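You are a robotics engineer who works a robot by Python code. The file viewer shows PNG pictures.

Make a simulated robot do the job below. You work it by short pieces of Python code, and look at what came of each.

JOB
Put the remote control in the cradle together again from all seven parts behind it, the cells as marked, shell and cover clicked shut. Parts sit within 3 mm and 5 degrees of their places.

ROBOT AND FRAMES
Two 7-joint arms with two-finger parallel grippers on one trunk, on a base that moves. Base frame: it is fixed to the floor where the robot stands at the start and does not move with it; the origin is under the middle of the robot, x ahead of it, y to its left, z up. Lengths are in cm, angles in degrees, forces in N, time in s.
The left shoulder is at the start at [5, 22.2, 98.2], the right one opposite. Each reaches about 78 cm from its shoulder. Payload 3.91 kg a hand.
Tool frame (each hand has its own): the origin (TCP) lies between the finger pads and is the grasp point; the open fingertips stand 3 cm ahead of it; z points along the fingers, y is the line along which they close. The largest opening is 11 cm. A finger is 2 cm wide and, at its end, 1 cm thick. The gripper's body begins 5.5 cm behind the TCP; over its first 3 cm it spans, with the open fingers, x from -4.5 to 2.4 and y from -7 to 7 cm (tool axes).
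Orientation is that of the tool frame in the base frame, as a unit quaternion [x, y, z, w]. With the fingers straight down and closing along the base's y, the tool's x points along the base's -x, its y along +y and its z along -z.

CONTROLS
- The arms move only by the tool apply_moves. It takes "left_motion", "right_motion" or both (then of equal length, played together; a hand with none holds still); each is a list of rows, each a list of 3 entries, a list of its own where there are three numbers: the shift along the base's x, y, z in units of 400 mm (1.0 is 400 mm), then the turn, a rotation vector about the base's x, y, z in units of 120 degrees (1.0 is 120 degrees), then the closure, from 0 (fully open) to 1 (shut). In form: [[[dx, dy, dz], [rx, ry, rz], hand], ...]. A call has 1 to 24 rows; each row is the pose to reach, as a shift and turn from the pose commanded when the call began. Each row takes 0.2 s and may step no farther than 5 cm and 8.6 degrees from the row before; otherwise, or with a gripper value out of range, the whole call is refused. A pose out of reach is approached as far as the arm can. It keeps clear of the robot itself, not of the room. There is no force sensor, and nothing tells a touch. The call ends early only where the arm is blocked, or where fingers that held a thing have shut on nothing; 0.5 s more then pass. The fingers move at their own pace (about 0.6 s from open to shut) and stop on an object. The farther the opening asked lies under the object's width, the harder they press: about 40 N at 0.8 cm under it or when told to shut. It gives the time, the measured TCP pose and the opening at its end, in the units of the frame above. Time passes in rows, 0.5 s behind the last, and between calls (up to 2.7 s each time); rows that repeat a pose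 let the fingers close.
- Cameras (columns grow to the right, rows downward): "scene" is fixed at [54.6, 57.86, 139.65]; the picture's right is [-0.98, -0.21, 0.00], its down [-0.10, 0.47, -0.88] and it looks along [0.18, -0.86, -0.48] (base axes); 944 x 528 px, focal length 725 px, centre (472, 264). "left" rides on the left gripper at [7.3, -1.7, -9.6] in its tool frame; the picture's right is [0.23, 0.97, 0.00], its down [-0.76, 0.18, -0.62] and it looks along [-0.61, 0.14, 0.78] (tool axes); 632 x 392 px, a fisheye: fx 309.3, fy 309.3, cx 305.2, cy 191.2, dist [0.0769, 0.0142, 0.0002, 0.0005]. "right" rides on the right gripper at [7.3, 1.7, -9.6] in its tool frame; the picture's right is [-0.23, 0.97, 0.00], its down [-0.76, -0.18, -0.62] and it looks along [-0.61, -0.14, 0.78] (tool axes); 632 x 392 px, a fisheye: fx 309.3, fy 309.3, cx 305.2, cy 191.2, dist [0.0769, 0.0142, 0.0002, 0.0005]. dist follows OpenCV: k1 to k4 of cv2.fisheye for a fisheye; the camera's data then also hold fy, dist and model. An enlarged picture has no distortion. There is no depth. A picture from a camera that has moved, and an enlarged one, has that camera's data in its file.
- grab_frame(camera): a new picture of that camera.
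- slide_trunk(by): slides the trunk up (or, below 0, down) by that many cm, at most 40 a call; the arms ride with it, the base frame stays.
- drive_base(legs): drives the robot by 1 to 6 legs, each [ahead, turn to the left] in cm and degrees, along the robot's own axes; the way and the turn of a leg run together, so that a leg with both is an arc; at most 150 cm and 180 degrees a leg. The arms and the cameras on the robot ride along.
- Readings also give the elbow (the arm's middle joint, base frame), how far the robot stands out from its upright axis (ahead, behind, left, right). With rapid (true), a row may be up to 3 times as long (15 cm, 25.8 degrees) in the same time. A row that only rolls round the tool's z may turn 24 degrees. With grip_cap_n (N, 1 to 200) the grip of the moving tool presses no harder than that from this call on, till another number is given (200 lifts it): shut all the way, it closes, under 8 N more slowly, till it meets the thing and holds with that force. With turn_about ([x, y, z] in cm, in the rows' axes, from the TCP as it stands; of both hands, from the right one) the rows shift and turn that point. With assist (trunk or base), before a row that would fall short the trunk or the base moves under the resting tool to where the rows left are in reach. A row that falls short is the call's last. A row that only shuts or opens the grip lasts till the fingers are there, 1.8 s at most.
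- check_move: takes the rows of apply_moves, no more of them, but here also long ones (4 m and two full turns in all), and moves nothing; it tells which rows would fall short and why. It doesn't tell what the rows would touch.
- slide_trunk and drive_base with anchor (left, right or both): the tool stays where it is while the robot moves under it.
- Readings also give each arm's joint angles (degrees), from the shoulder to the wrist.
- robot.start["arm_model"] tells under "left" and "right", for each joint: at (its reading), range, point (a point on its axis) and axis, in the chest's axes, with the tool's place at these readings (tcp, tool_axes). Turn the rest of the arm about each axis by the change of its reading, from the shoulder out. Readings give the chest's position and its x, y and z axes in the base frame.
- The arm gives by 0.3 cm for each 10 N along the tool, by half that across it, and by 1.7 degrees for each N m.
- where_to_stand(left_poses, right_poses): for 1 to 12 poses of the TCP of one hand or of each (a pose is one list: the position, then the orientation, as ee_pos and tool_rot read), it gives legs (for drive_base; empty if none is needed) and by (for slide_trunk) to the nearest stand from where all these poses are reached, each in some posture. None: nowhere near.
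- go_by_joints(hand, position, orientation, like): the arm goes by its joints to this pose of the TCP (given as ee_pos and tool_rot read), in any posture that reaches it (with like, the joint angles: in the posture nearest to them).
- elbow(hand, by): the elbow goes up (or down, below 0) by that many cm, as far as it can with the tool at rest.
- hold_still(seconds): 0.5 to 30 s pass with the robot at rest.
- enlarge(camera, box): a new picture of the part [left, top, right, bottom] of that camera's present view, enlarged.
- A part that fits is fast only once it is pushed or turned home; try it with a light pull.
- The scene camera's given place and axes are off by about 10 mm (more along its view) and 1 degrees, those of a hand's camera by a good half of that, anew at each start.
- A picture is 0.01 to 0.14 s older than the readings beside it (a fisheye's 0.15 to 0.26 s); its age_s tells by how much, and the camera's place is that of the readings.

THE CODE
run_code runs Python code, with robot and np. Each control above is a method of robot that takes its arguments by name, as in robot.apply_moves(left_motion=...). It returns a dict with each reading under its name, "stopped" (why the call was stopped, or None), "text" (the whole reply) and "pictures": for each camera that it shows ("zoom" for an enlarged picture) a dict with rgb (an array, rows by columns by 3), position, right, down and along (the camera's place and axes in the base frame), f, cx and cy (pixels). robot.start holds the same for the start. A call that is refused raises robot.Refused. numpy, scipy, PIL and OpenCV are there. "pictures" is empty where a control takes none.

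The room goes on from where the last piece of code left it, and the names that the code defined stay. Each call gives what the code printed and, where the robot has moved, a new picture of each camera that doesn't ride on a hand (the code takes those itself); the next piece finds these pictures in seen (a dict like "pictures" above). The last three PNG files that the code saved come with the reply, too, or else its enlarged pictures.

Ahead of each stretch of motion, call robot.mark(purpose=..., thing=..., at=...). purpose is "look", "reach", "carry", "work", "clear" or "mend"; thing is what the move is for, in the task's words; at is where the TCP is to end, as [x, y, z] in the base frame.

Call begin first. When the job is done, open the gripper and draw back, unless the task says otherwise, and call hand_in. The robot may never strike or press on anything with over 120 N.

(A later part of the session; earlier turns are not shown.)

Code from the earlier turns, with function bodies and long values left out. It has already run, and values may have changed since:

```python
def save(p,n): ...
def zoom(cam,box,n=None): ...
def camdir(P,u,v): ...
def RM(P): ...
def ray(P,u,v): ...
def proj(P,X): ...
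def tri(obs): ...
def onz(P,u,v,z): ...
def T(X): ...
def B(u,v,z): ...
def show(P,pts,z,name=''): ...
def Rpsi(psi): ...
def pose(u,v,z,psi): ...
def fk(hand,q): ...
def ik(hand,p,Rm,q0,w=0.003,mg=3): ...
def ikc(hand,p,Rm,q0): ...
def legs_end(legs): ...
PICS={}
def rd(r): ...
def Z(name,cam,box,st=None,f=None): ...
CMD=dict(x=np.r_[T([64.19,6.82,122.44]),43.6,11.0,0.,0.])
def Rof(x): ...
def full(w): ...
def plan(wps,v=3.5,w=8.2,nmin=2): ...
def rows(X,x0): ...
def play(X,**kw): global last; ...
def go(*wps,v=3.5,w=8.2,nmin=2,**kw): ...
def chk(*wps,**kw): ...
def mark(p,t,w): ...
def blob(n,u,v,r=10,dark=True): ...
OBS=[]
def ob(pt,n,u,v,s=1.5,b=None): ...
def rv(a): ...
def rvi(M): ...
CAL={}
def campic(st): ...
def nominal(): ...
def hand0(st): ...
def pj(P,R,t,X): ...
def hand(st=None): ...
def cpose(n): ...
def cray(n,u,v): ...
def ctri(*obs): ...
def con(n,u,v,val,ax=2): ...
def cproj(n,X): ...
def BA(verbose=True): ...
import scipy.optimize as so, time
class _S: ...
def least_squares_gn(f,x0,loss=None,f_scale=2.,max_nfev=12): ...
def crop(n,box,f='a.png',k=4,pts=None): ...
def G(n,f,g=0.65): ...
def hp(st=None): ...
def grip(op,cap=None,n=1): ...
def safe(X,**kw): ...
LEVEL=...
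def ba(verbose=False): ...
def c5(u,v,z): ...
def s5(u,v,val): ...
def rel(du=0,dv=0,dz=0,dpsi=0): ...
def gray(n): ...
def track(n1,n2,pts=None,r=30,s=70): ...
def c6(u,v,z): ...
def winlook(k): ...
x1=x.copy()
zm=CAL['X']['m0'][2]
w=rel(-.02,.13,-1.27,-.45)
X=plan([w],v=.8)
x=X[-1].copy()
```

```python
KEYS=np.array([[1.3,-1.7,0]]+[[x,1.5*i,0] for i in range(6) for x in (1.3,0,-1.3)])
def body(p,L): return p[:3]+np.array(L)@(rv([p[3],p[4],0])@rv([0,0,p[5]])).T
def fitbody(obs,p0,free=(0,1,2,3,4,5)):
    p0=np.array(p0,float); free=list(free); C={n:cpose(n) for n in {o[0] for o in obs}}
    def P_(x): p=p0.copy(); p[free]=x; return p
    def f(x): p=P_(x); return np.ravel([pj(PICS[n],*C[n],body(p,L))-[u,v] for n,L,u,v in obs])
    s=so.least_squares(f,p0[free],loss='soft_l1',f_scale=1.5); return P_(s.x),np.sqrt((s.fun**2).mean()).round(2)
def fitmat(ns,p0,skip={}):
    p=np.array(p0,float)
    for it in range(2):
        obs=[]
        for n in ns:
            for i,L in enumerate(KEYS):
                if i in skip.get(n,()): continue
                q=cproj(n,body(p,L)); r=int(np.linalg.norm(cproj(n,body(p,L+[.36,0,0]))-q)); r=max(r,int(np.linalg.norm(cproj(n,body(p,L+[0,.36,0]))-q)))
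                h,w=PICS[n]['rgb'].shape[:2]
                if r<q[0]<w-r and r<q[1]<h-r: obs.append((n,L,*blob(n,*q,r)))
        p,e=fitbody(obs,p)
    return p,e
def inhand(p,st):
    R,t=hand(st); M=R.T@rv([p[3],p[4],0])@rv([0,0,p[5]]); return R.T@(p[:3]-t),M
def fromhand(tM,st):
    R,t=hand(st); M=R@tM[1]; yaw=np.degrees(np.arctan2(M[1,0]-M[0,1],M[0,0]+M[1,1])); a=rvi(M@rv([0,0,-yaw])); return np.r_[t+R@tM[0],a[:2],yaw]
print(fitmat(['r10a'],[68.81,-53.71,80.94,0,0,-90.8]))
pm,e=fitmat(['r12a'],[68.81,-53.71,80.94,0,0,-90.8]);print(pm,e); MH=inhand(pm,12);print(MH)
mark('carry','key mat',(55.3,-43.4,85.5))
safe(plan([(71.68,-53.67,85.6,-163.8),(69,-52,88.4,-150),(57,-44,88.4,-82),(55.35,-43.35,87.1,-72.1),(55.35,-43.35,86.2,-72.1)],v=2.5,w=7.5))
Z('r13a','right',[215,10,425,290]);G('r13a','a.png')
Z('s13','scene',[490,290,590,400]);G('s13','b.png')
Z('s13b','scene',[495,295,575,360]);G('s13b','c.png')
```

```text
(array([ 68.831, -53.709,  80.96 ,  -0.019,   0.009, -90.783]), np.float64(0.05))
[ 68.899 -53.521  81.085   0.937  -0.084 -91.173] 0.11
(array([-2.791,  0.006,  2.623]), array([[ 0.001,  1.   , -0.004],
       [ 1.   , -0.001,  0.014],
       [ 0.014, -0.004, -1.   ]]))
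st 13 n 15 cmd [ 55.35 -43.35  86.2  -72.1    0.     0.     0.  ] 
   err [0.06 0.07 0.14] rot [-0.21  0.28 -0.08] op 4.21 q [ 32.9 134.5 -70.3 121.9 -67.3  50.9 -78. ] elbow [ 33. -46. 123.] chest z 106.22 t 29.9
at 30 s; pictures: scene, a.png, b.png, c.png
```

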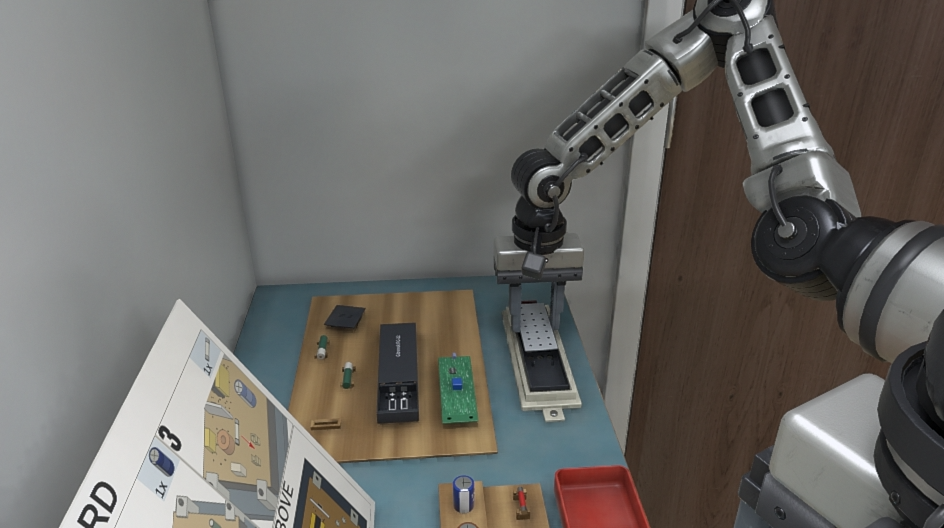

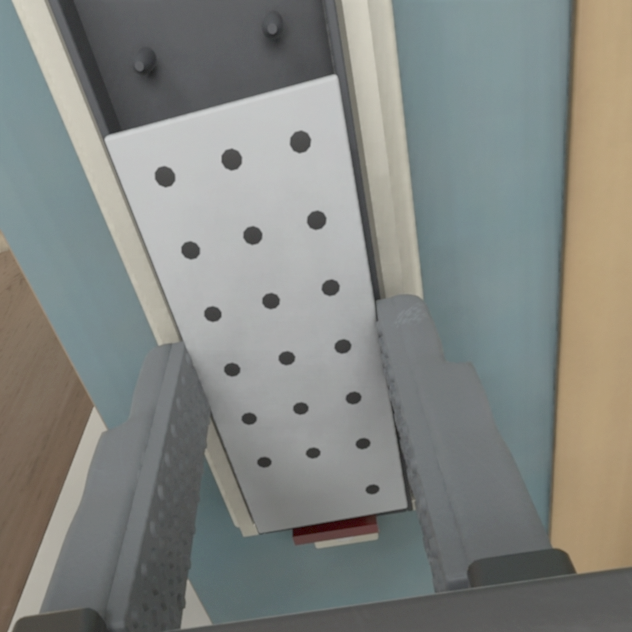

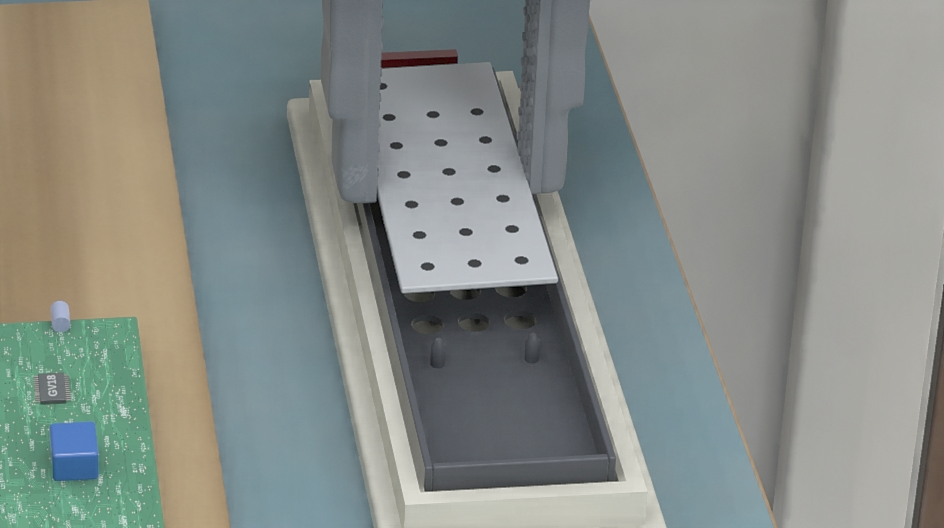

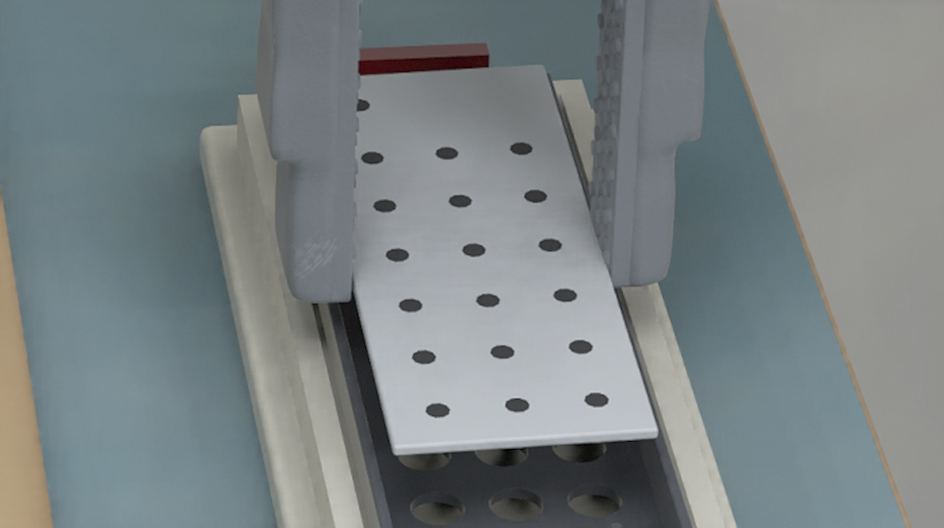

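```python
Z('r13b','right',[225,10,335,95]);G('r13b','a.png')
Z('s13c','scene',[515,342,565,372]);G('s13c','b.png')
Z('s13d','scene',[518,370,578,404]);G('s13d','c.png')
Z('r13c','right',[270,205,365,255])
print(fitmat(['r13a'],fromhand(MH,13)))
print(fitmat(['s13b'],fromhand(MH,13),skip={'s13b':(0,1)}))
```

```text
(array([ 55.428, -46.01 ,  83.744,   0.099,   1.121,   0.764]), np.float64(0.03))
(array([ 55.465, -45.945,  83.693,   0.069,   1.129,   0.689]), np.float64(0.04))
at 30 s; pictures: a.png, b.png, c.png
```

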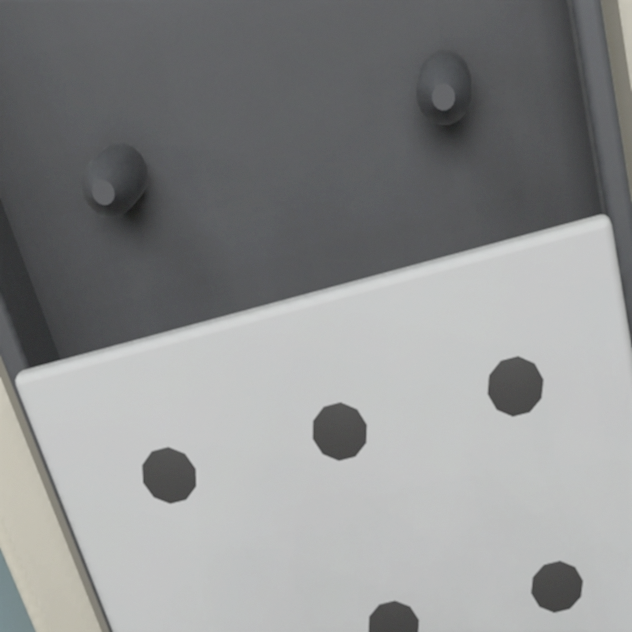

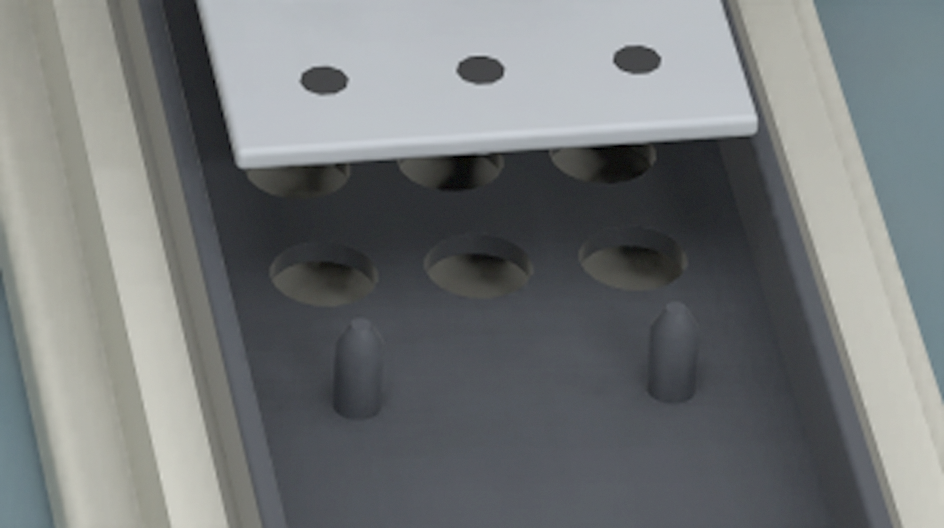

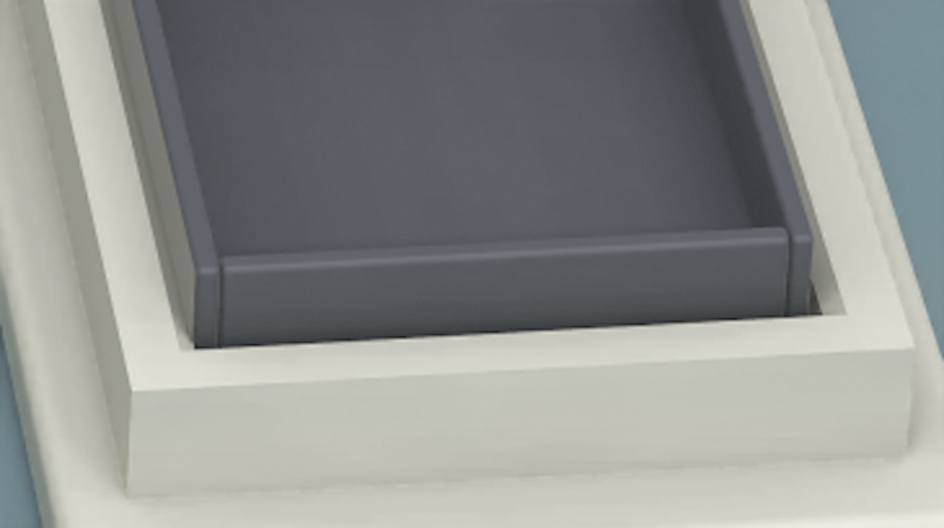

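```python
ob('pinA','r13b',443.7,96.5,1);ob('pinA','s13c',359,323,1.5);ob('pinC','r13b',103,192.5,1);ob('pinC','s13c',675.5,306.5,1.5)
def tie(tag,p,ns,ids=(3,2,10,12,16,18)):
    for i in ids:
        for n in ns:
            q=cproj(n,body(p,KEYS[i])); r=int(np.linalg.norm(cproj(n,body(p,KEYS[i]+[.38,0,0]))-q)); ob(f'{tag}{i}',n,*q,s=.4,b=r)
pm=fitmat(['r13a'],fromhand(MH,13))[0]; tie('t13_',pm,['r13a','s13b'])
ba(['pinA','pinC','h1b','h6b']);hp()
pm,e=fitmat(['r13a','s13b'],pm,skip={'s13b':(0,1)});print('mat',pm,e)
zf=CAL['X']['h5b'][2]
H6=[con('s13c',u,v,zf) for u,v in [(324.5,274),(478.5,266),(633.5,258)]];print('h6',H6)
print('pin feet',con('s13c',357.5,404,zf),con('s13c',672,387.5,zf))
print('hole dia',con('s13c',270,276,zf)-con('s13c',379,272,zf))
print('bracket feet now',con('s10w',285,441,zf),con('s10w',611,425,zf),'before',con('s5',290,444,zf),con('s5',617,428,zf))
print('tail corners',con('s13d',195,272,zf+.87),con('s13d',813,238,zf+.87),'head',con('s10w',176,321,zf+.87),con('s10w',698,295,zf+.87))
```

```text
rms 0.48 g [ 0.246 -0.141 -0.07   0.342 -0.192  1.276  0.654 -0.042  0.163 -0.049 -0.246  0.205  0.966  0.075  2.999]
bad [('w5b', 'r5a', [0.9, 3.6]), ('w5b', 's5', [-4.9, 1.6]), ('pinA', 's13c', [4.1, 0.1])]
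5 [ 0.114  0.201  0.299  0.055 -0.229 -0.154]
6 [-0.093  0.147 -0.04  -0.003  0.076  0.095]
7 [-0.013 -0.11  -0.017 -0.005 -0.001  0.039]
8 [-0.025 -0.02   0.056  0.027  0.005  0.02 ]
11 [ 0.025 -0.08  -0.045  0.005 -0.047  0.256]
13 [ 0.016  0.025 -0.047 -0.005 -0.119 -0.124]
pinA [ 56.54 -36.79  82.44]; pinC [ 53.96 -36.82  82.45]; h1b [ 55.28 -46.22  81.5 ]; h6b [ 55.19 -38.72  81.5 ]; 
hand [ 55.427 -43.191  86.313] tip [ 55.42  -43.194  83.313] minus cmd [0.077 0.159 0.113] rot err [-0.07  0.14 -0.15]
mat [ 55.454 -45.999  83.681   0.005   1.109   0.682] 0.13
h6 [array([ 56.549, -38.729,  81.505]), array([ 55.252, -38.748,  81.505]), array([ 53.945, -38.766,  81.505])]
pin feet [ 56.525 -36.945  81.505] [ 53.916 -36.982  81.505]
hole dia [ 0.914 -0.01  -0.   ]
bracket feet now [ 56.929 -49.577  81.505] [ 53.824 -49.63   81.505] before [ 56.888 -49.523  81.505] [ 53.775 -49.575  81.505]
tail corners [ 57.674 -31.44   82.375] [ 52.676 -31.513  82.375] head [ 57.889 -50.386  82.375] [ 52.902 -50.484  82.375]
at 30 s; pictures: none, as the robot has not moved
```

```python
play([rel(-.06,-.07,-.25),rel(-.09,-.1,-.55),rel(-.09,-.1,-.72)])
def matlook(k):
    Z(f'r{k}a','right',[215,10,425,290]);Z(f's{k}b','scene',[495,295,575,360]);Z(f'r{k}b','right',[225,10,335,95]);Z(f's{k}c','scene',[515,342,565,372])
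    G(f'r{k}b','a.png');G(f's{k}b','b.png')
    track('r13b',f'r{k}b',r=22)
    p=fitmat([f'r{k}a'],fromhand(MH,k))[0]; tie(f't{k}_',p,[f'r{k}a',f's{k}b'])
    ba(['pinA','pinC']);hp()
    p,e=fitmat([f'r{k}a',f's{k}b'],p,skip={f's{k}b':(0,1)})
    tg=(CAL['X']['pinA']+CAL['X']['pinC'])/2+[.108,-9.3,0]
    print('mat',p,e,'off',p[:3]-tg,[o for o in OBS if o[1]==f'r{k}b'])
matlook(14)
```

```text
st 14 n 3 cmd [ 55.26 -43.45  85.48 -72.1    0.     0.     0.  ] 
   err [0.02 0.05 0.03] rot [-0.27  0.37 -0.17] op 4.21 q [ 32.6 133.8 -71.5 121.8 -68.2  49.6 -77.7] elbow [ 33. -47. 123.] chest z 106.22 t 30.7
rms 0.47 g [ 0.249 -0.157 -0.086  0.337 -0.19   1.283  0.661 -0.064  0.177 -0.052 -0.244  0.191  0.966  0.074  2.999]
bad [('w5b', 'r5a', [0.9, 3.6]), ('w5b', 's5', [-4.9, 1.6])]
6 [-0.088  0.14  -0.034  0.     0.075  0.091]
7 [-0.008 -0.117 -0.012 -0.002 -0.001  0.035]
8 [-0.02  -0.027  0.061  0.031  0.004  0.017]
11 [ 0.029 -0.087 -0.033  0.003 -0.043  0.252]
13 [ 0.034 -0.014 -0.051 -0.036 -0.219 -0.169]
14 [-0.086  0.084 -0.047  0.062  0.061  0.134]
pinA [ 56.56 -36.82  82.43]; pinC [ 53.98 -36.85  82.43]; 
hand [ 55.342 -43.392  85.572] tip [ 55.325 -43.4    82.572] minus cmd [0.082 0.058 0.092] rot err [-0.17  0.33 -0.02]
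mat [ 55.365 -46.204  82.943  -0.041   1.121   0.748] 0.14 off [-0.011 -0.065  0.515] [('pinA', 'r14b', np.float64(458.043977868557), np.float64(77.37958911061287), 1), ('pinC', 'r14b', np.float64(94.36516454815865), np.float64(180.20060244202614), 1)]
at 31 s; pictures: scene, a.png, b.png
```

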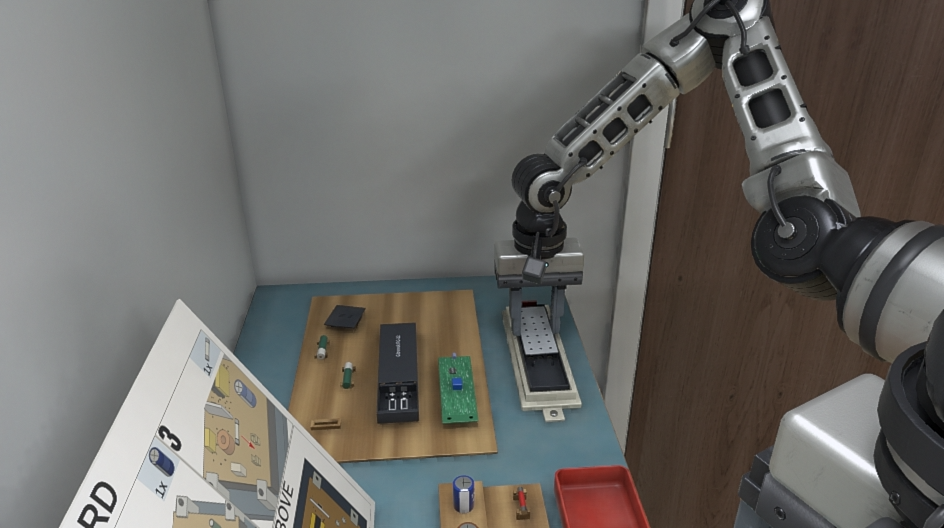

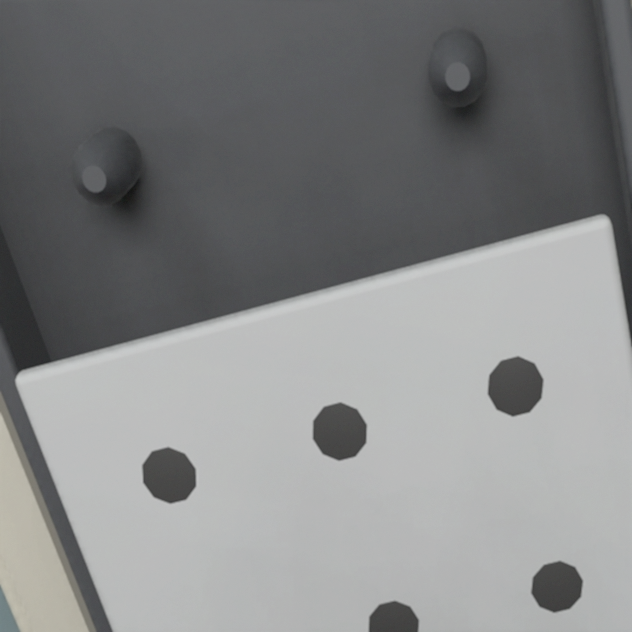

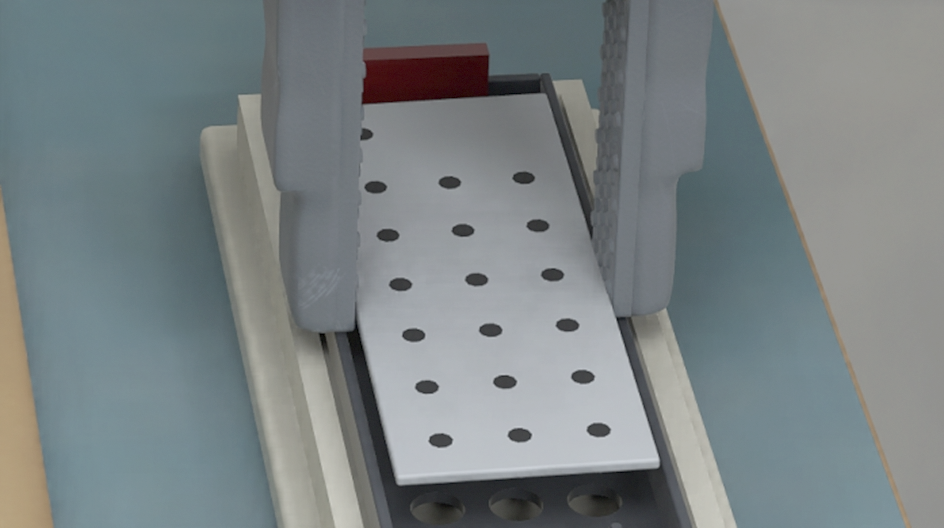

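```python
a=rel(0.0,.09,-.06); b=a.copy(); b[4]=5.2
play([a,a,a,b],grip_cap_n=200)
Z('r15a','right',[215,10,425,290]);G('r15a','a.png');Z('s15b','scene',[495,295,575,360]);G('s15b','b.png');Z('r15b','right',[225,10,335,95]);G('r15b','c.png')
```

```text
st 15 n 4 cmd [ 55.26 -43.36  85.42 -72.1    5.2    0.     0.  ] 
   err [-0.    0.    0.09] rot [-0.25 -0.05 -0.08] op 5.17 q [ 32.6 134.  -71.5 122.2 -68.5  49.2 -77.3] elbow [ 33. -47. 123.] chest z 106.22 t 31.8
at 32 s; pictures: scene, a.png, b.png, c.png
```

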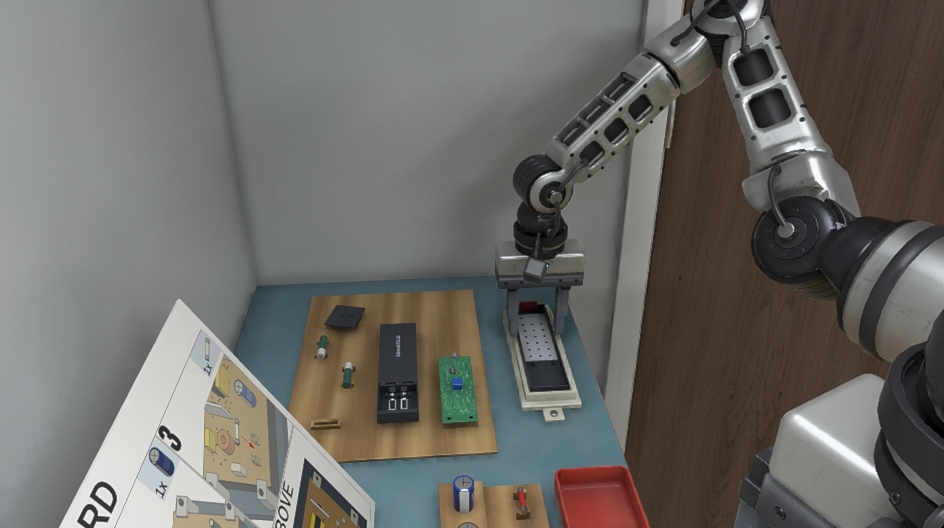

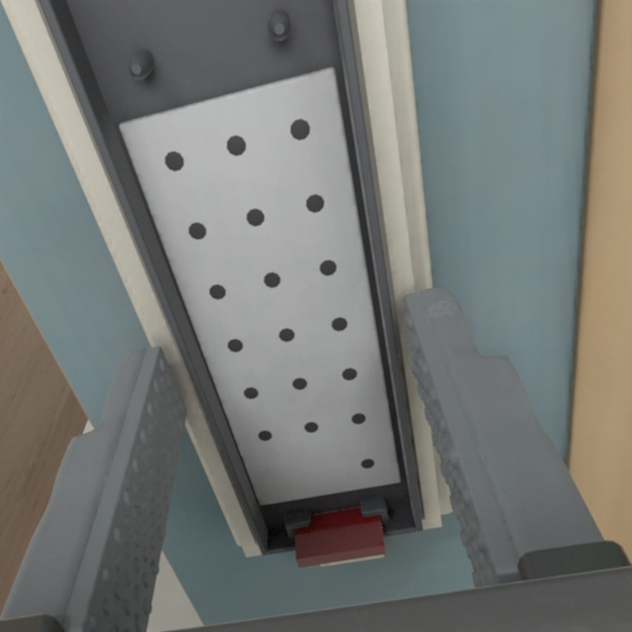

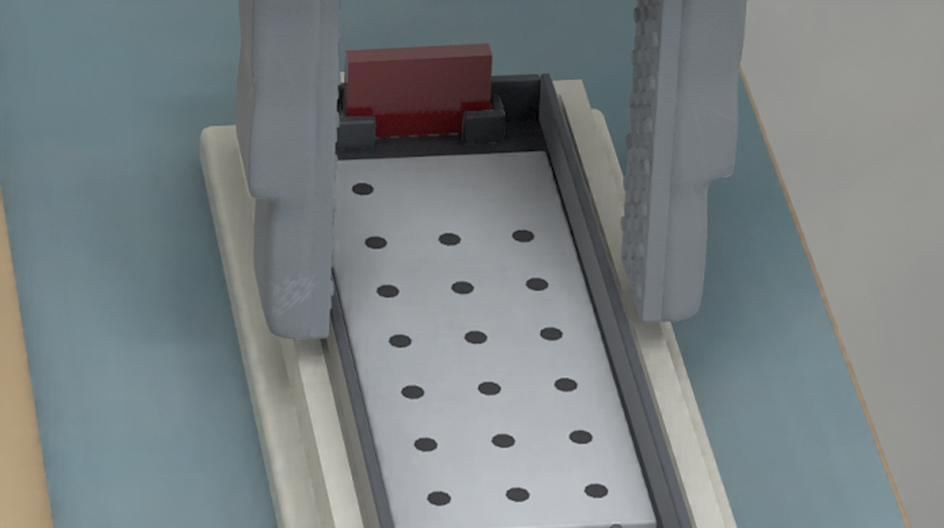

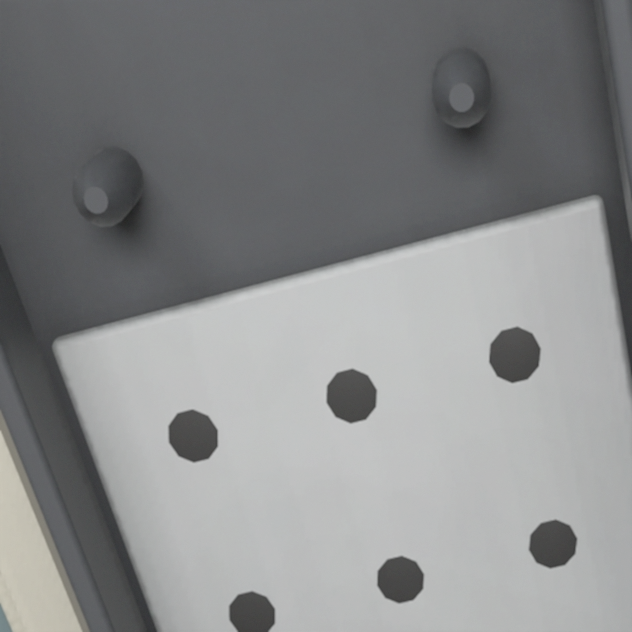

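```python
track('r14b','r15b',r=22)
p=fitmat(['r15a'],[55.36,-46.2,81.75,0,0,.7])[0]; tie('t15_',p,['r15a','s15b']); LEVEL.append([f't15_{i}' for i in (3,2,10,12,16,18)])
ba(['pinA','pinC','h1b','ph1','ph2','pc1','pc2','tc1']);hp()
MAT,e=fitmat(['r15a','s15b'],p);print('mat',MAT,e)
for a,b in [((596,212),(274,428)),((648,211),(238,446)),((651,248),(215,407)),((598,250),(251,388))]: print('blue',ctri(('Zs',*a),('r2a',*b)))
zp=CAL['X']['ph1'][2]
print('blue foot',con('Zs',599,278,zp),con('Zs',650,276,zp),'tail corners',con('r2a',192,168,zp),con('r2a',51,248,zp))
print('led',ctri(('Zs',606,80),('r2a',346,568),('r1a',366,216)),'hole dia',con('Zs',566,436,zp)-con('Zs',592,435,zp))
Z('s15p','scene',[430,345,490,430]);G('s15p','a.png')
Z('r15p','right',[470,0,632,220]);G('r15p','b.png')
```

```text
rms 0.46 g [ 0.238 -0.168 -0.074  0.347 -0.201  1.282  0.652 -0.065  0.175 -0.037 -0.253  0.206  0.966  0.074  2.999]
bad [('w5b', 'r5a', [0.9, 3.6]), ('w5b', 's5', [-4.9, 1.6])]
7 [-0.004 -0.115 -0.017 -0.003 -0.003  0.037]
8 [-0.016 -0.025  0.055  0.029  0.003  0.019]
11 [ 0.033 -0.086 -0.037  0.004 -0.046  0.258]
13 [ 0.036 -0.013 -0.054 -0.018 -0.187 -0.147]
14 [-0.084  0.085 -0.05   0.085  0.071  0.158]
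15 [-0.011 -0.014  0.027 -0.081  0.044 -0.111]
pinA [ 56.55 -36.83  82.42]; pinC [ 53.97 -36.86  82.42]; h1b [ 55.3  -46.22  81.51]; ph1 [ 67.89 -27.53  81.46]; ph2 [ 65.29 -27.56  81.46]; pc1 [ 68.86 -39.74  81.46]; pc2 [ 64.61 -39.76  81.46]; tc1 [ 63.   -58.81  80.25]; 
hand [ 55.303 -43.277  85.494] tip [ 55.304 -43.294  82.494] minus cmd [0.043 0.083 0.074] rot err [-0.33 -0.02 -0.12]
mat [ 55.328 -46.148  81.783  -0.004   0.018   0.501] 0.07
blue (array([ 67.24 , -33.982,  82.378]), array([0.013, 0.013]))
blue (array([ 66.052, -34.077,  82.265]), array([0.013, 0.013]))
blue (array([ 66.089, -32.648,  82.322]), array([0.042, 0.042]))
blue (array([ 67.272, -32.546,  82.425]), array([0.03, 0.03]))
blue foot [ 67.229 -32.771  81.463] [ 66.077 -32.76   81.463] tail corners [ 68.698 -26.866  81.463] [ 64.472 -26.907  81.463]
led (array([ 66.732, -39.918,  81.719]), array([0.013, 0.031, 0.036])) hole dia [ 0.557 -0.008  0.   ]
at 32 s; pictures: a.png, b.png
```

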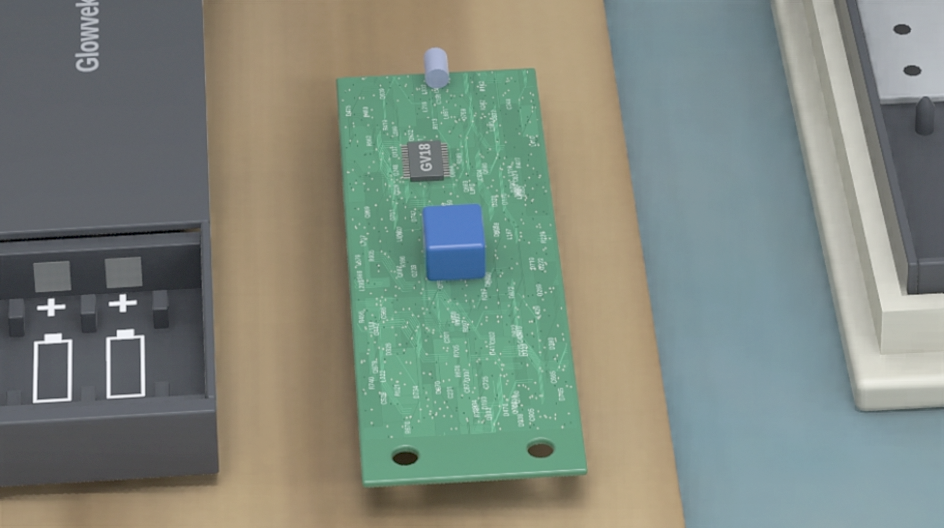

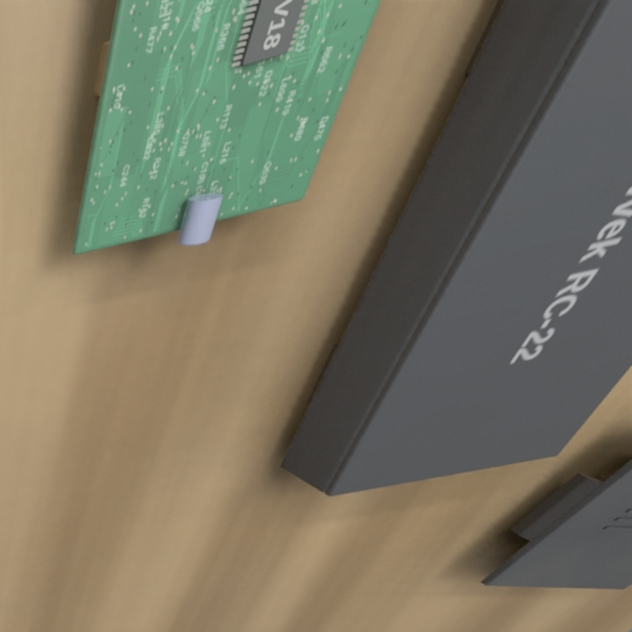

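```python
mark('reach','circuit board',(66.65,-33.35,84.7))
X=plan([(55.4,-43.2,87,-72.1,5.0),(58,-41,88.3,-72.1,4.2),(65,-34.8,88.3,-72.1,3.2),(66.64,-33.33,86.6,-72.1,3),(66.64,-33.33,84.68,-72.1,2.6)],v=2.5)
x=X[-1].copy();x[4]=0
safe(list(X)+[X[-1],x],grip_cap_n=20)
Z('r16a','right',[215,10,425,290]);G('r16a','a.png');Z('s16','scene',[430,345,490,430]);G('s16','b.png');Z('r16b','right',[225,10,335,95]);G('r16b','c.png')
```

```text
st 16 n 12 cmd [ 66.64 -33.33  84.68 -72.1    0.     0.     0.  ] 
   err [-0.03  0.01  0.01] rot [-0.18 -0.14 -0.17] op 1.11 q [  8.5 112.  -31.4 110.6 -75.6  62.6 -54.7] elbow [ 45. -47. 116.] chest z 106.25 t 35.3
at 35 s; pictures: scene, a.png, b.png, c.png
```

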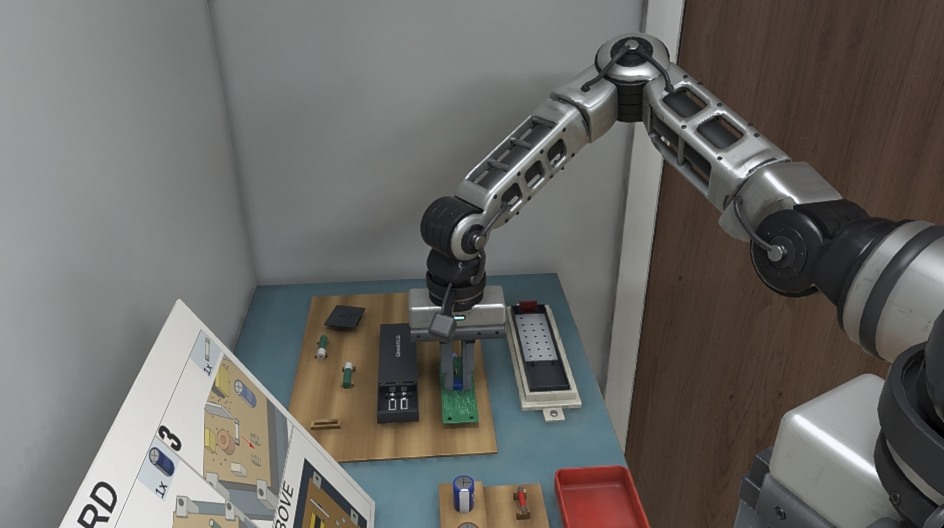

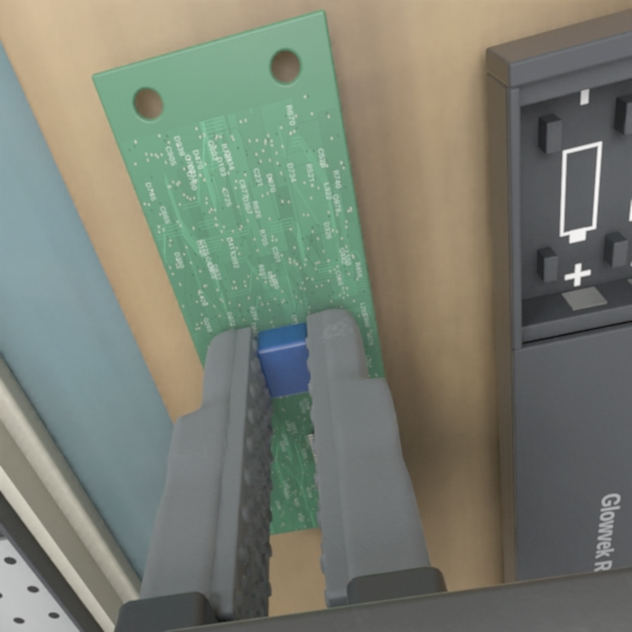

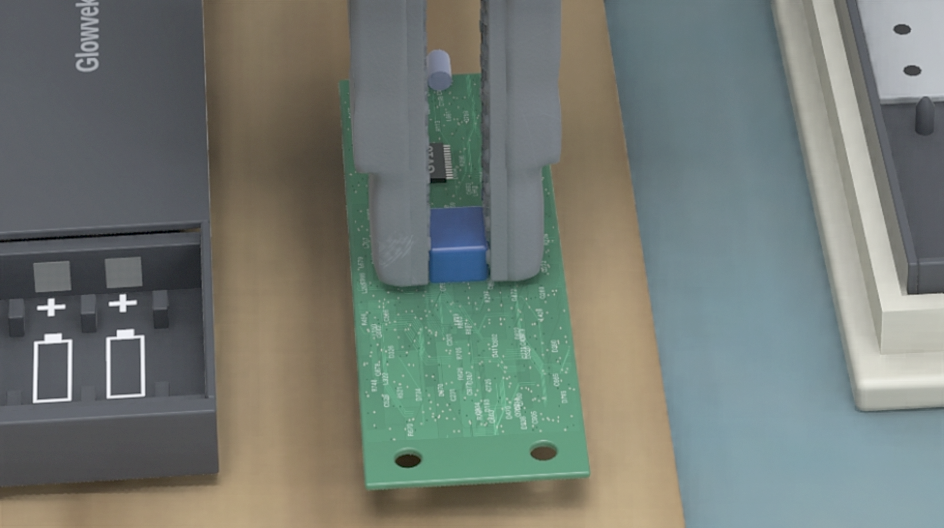

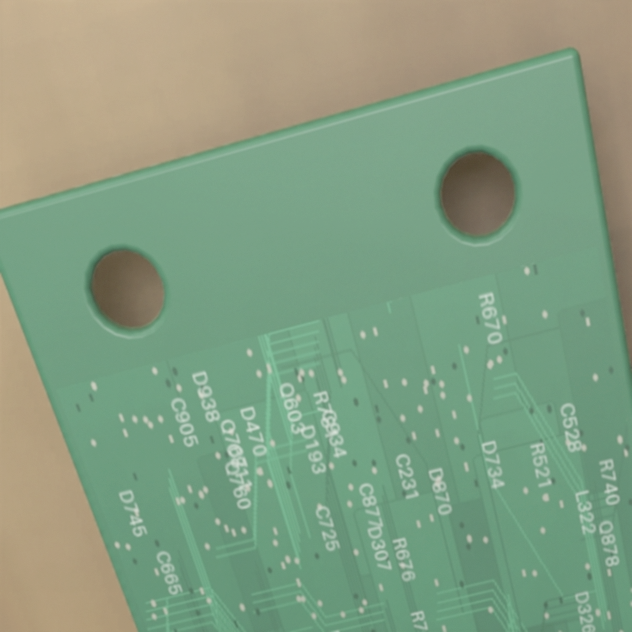

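```python
Z('r16c','right',[385,15,520,165]);G('r16c','c.png')
mark('carry','circuit board',(55.35,-42.68,85.2))
safe(plan([(66.64,-33.33,86.3),(65,-34.6,87.7),(56.6,-41.5,87.7),(55.35,-42.6,86.8),(55.35,-42.66,86.15)],v=2.2))
def pcblook(k):
    Z(f'r{k}b','right',[225,10,335,95]);G(f'r{k}b','a.png');Z(f's{k}b','scene',[495,295,575,372]);G(f's{k}b','b.png');Z(f'r{k}a','right',[215,10,425,290]);Z(f's{k}c','scene',[515,342,565,372]);Z(f's{k}w','scene',[500,292,560,326])
pcblook(17)
```

```text
st 17 n 10 cmd [ 55.35 -42.66  86.15 -72.1    0.     0.     0.  ] 
   err [-0.1  -0.02  0.08] rot [ 0.07 -0.09 -0.17] op 1.11 q [ 31.8 135.  -69.8 123.5 -67.6  49.4 -76.4] elbow [ 33. -46. 123.] chest z 106.25 t 37.8
at 38 s; pictures: scene, c.png, a.png, b.png
```

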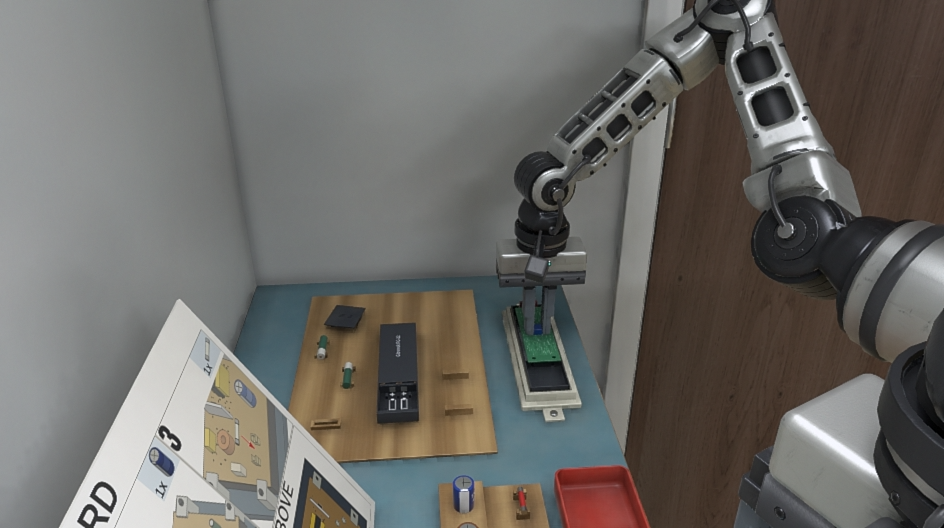

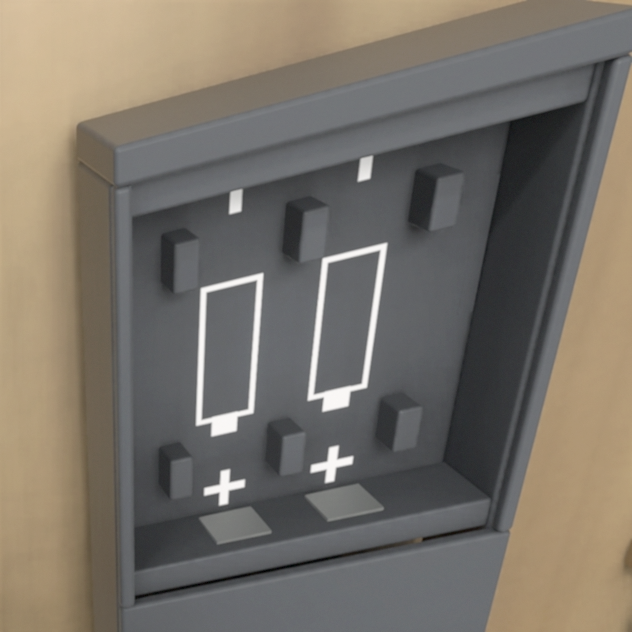

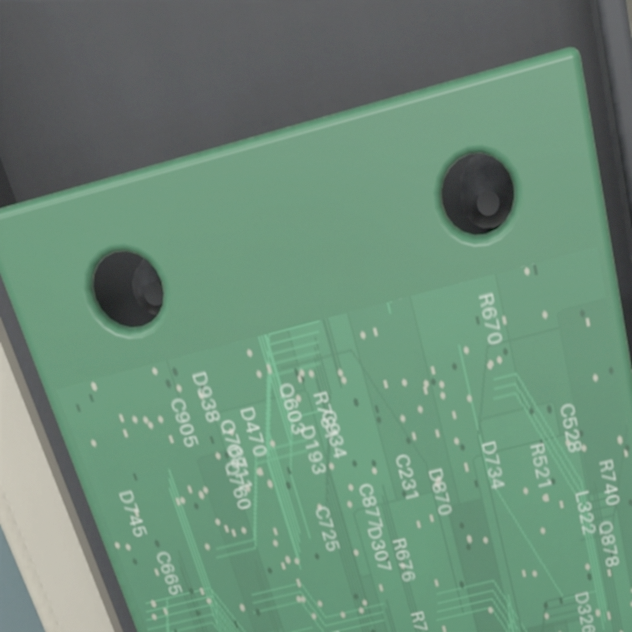

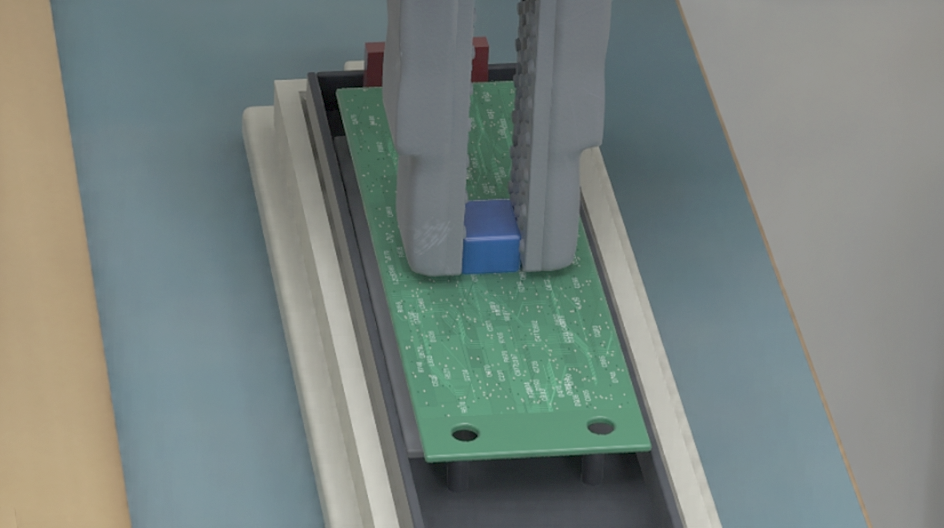

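```python
ob('pinA','r17b',488,203,1);ob('pinC','r17b',155.5,297.5,2)
ob('p17a','r17b',478,196,1);ob('p17a','s17b',465,433,.8);ob('p17c','r17b',126.5,291.5,1);ob('p17c','s17b',601,426.5,.8)
ba(['pinA','pinC','p17a','p17c']);hp()
X=CAL['X'];print(X['pinA']-X['p17a'],X['pinC']-X['p17c'])
z=X['p17a'][2];a=con('s17b',336,89,z);b=con('s17b',425,457,z);print(a,b,np.degrees(np.arctan2(a[0]-b[0],b[1]-a[1])))
```

```text
rms 0.46 g [ 0.239 -0.172 -0.075  0.344 -0.192  1.285  0.645 -0.058  0.179 -0.036 -0.257  0.217  0.966  0.074  2.999]
bad [('w5b', 'r5a', [0.9, 3.6]), ('w5b', 's5', [-4.9, 1.6]), ('pinA', 's13c', [3.0, 0.1])]
8 [-0.016 -0.026  0.06   0.033  0.004  0.022]
11 [ 0.035 -0.087 -0.031  0.003 -0.045  0.268]
13 [ 0.027 -0.034 -0.058 -0.022 -0.165 -0.122]
14 [-0.095  0.064 -0.054  0.078  0.083  0.188]
15 [-0.022 -0.035  0.022 -0.089  0.04  -0.081]
17 [ 0.034  0.081 -0.016  0.006 -0.055 -0.134]
pinA [ 56.54 -36.85  82.41]; pinC [ 53.96 -36.89  82.41]; p17a [ 56.49 -36.7   82.93]; p17c [ 53.87 -36.73  82.92]; 
hand [ 55.246 -42.539  86.223] tip [ 55.256 -42.54   83.223] minus cmd [-0.104  0.121  0.073] rot err [-0.03 -0.19 -0.22]
[ 0.055 -0.15  -0.519] [ 0.089 -0.157 -0.506]
[ 57.472 -48.875  82.929] [ 57.332 -36.009  82.929] 0.6237264709458786
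at 38 s; pictures: none, as the robot has not moved
```

```python
play([rel(.05,-.1,-.15),rel(.06,-.12,-.35),rel(.06,-.12,-.5)])
pcblook(18)
```

```text
st 18 n 3 cmd [ 55.41 -42.78  85.65 -72.1    0.     0.     0.  ] 
   err [-0.06  0.02 -0.02] rot [ 0.07 -0.09 -0.17] op 1.11 q [ 31.5 134.1 -70.2 122.9 -68.2  48.8 -76.3] elbow [ 33. -46. 123.] chest z 106.25 t 38.7
at 39 s; pictures: scene, a.png, b.png
```

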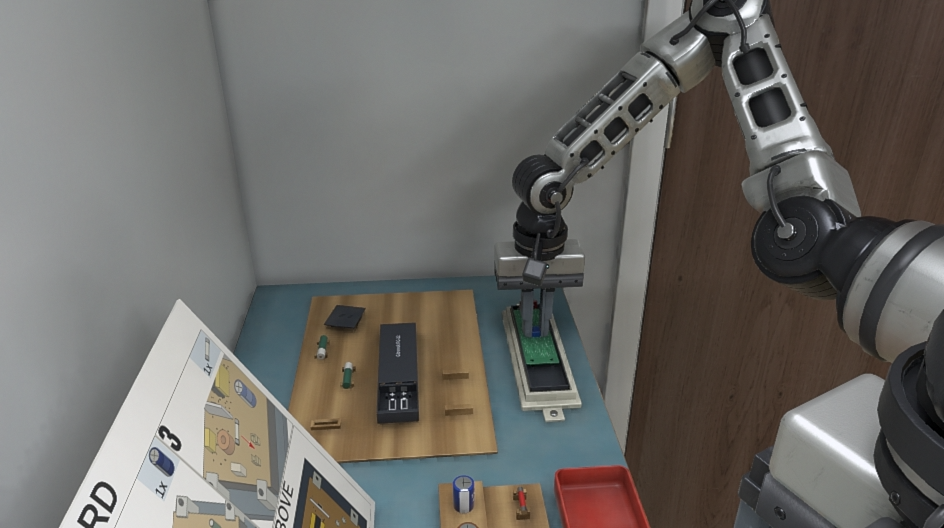

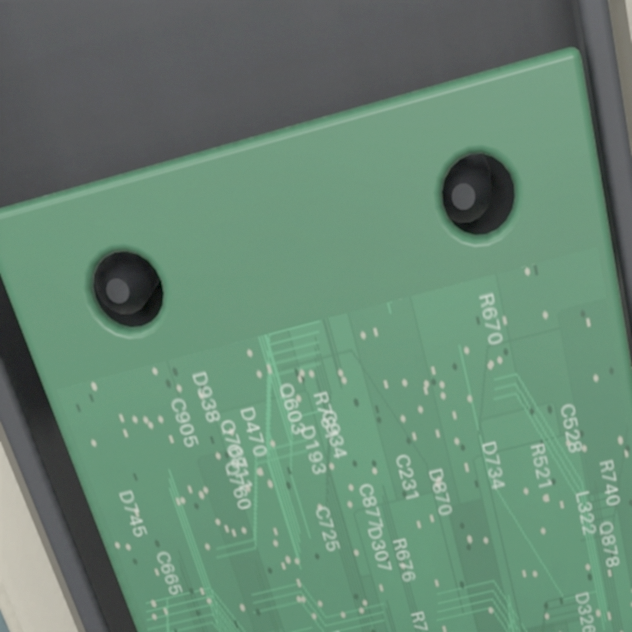

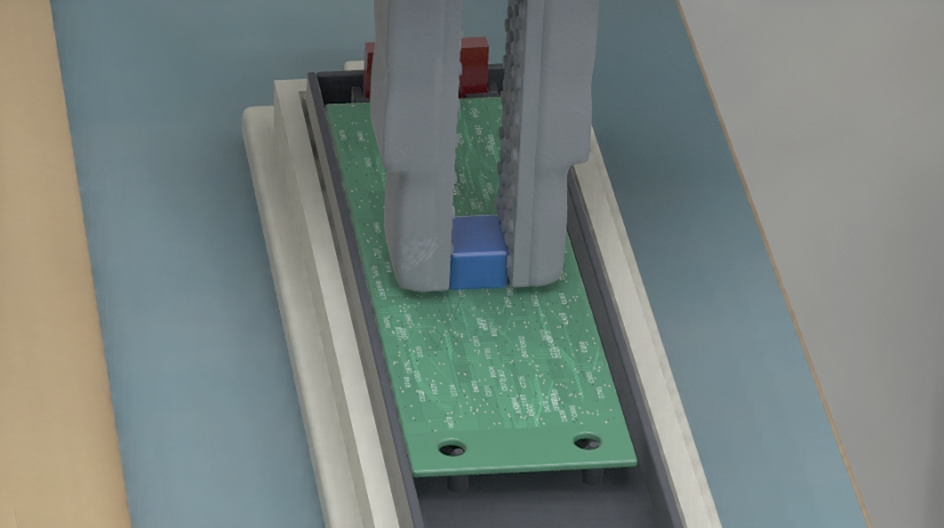

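```python
play([rel(-.07,0,-.1),rel(-.08,0,-.3),rel(-.08,0,-.48)])
pcblook(19)
```

```text
st 19 n 3 cmd [ 55.33 -42.78  85.17 -72.1    0.     0.     0.  ] 
   err [-0.02 -0.02  0.15] rot [-0.09 -0.07 -0.17] op 1.11 q [ 31.3 133.7 -70.9 122.9 -68.8  48.  -76.1] elbow [ 33. -46. 123.] chest z 106.25 t 39.7
at 40 s; pictures: scene, a.png, b.png
```

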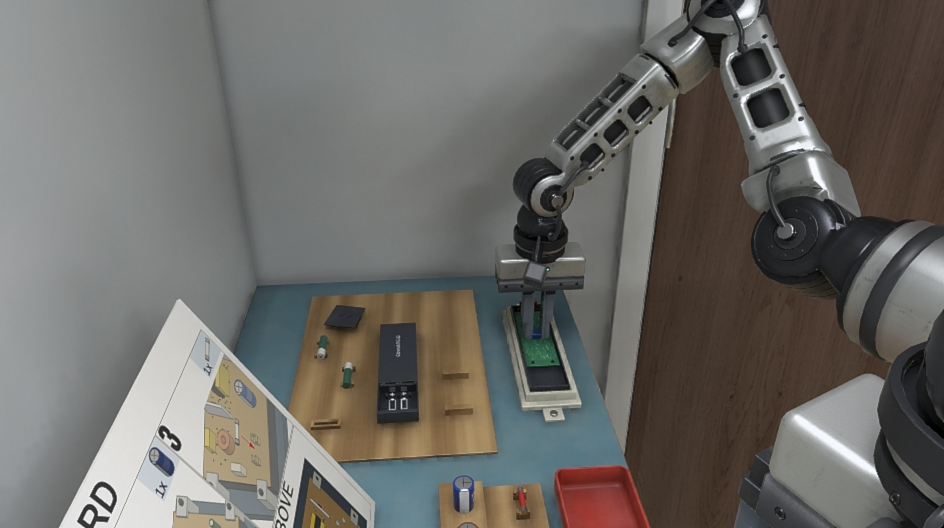

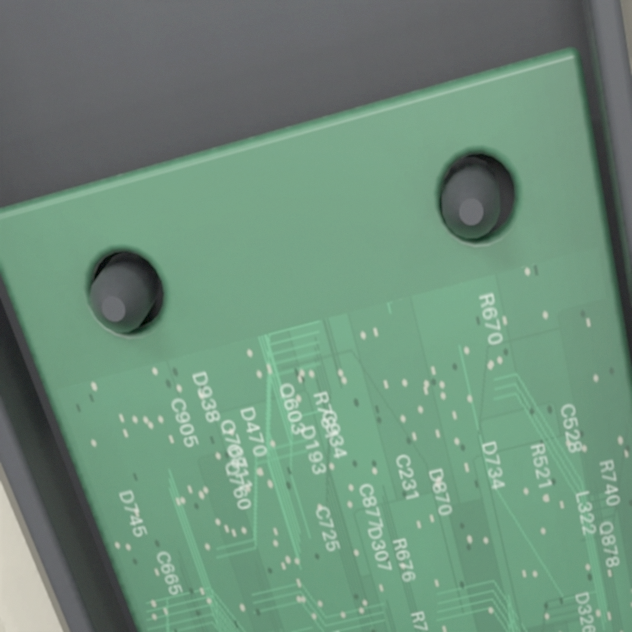

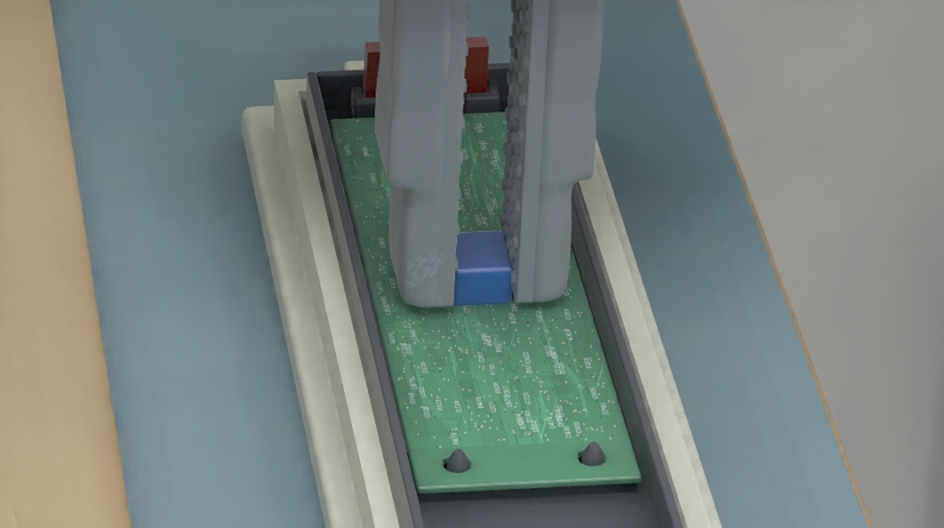

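```python
print('tail top',ctri(('Zs',410,387),('r16c',116,150)),'bottom',ctri(('Zs',412,451),('r16c',79,123)),ctri(('Zs',176,400),('r3e',47,250)),ctri(('Zs',180,465),('r3e',40,161)),CAL['X']['sh1'],CAL['X']['sh2'])
mark('clear','circuit board',(55.33,-42.78,87))
a=rel(0,0,-.04);a[4]=1.9; b=a.copy(); b[2]+=.6
play([a,a,b],grip_cap_n=200)
mark('reach','back shell',(74.2,-37.4,84.1))
X=plan([(55.4,-42.7,87.3,-72.1,2.4),(58,-42,88.4,-72.1,4),(72,-37.9,88.4,-72.1,6.6),(74.2,-37.4,86.6,-72.1,6.6),(74.2,-37.4,84.1,-72.1,6.4)],v=3)
safe(X)
Z('s21r','scene',[490,290,590,400]);G('s21r','a.png');Z('s21','scene',[365,315,430,430]);G('s21','b.png');Z('r21a','right',[200,0,440,290]);G('r21a','c.png')
Z('s21w','scene',[500,285,560,319]);Z('s21d','scene',[518,370,578,404]);Z('s21c','scene',[515,342,565,372]);Z('s21b','scene',[495,295,575,372])
```

```text
tail top (array([ 71.434, -28.048,  82.571]), array([0.023, 0.023])) bottom (array([ 71.492, -28.081,  80.782]), array([0.012, 0.012])) (array([ 76.48 , -28.087,  82.422]), array([0.072, 0.072])) (array([ 76.469, -28.038,  80.72 ]), array([0.013, 0.013])) [ 76.807 -47.01   82.282] [ 71.841 -47.113  82.265]
st 20 n 3 cmd [ 55.33 -42.78  85.73 -72.1    1.9    0.     0.  ] 
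   err [0.06 0.07 0.1 ] rot [ 0.    0.   -0.17] op 1.9 q [ 31.6 134.5 -70.2 123.1 -68.   48.9 -76.4] elbow [ 33. -47. 123.] chest z 106.25 t 41.0
st 21 n 10 cmd [ 74.2 -37.4  84.1 -72.1   6.4   0.    0. ] 
   err [-0.28 -0.02  0.04] rot [-0.07  0.09 -0.08] op 6.41 q [-14.4  99.5  -1.5  87.6 -79.8  74.7 -66.8] elbow [ 48. -47. 111.] chest z 106.26 t 43.4
at 43 s; pictures: scene, a.png, b.png, c.png
```

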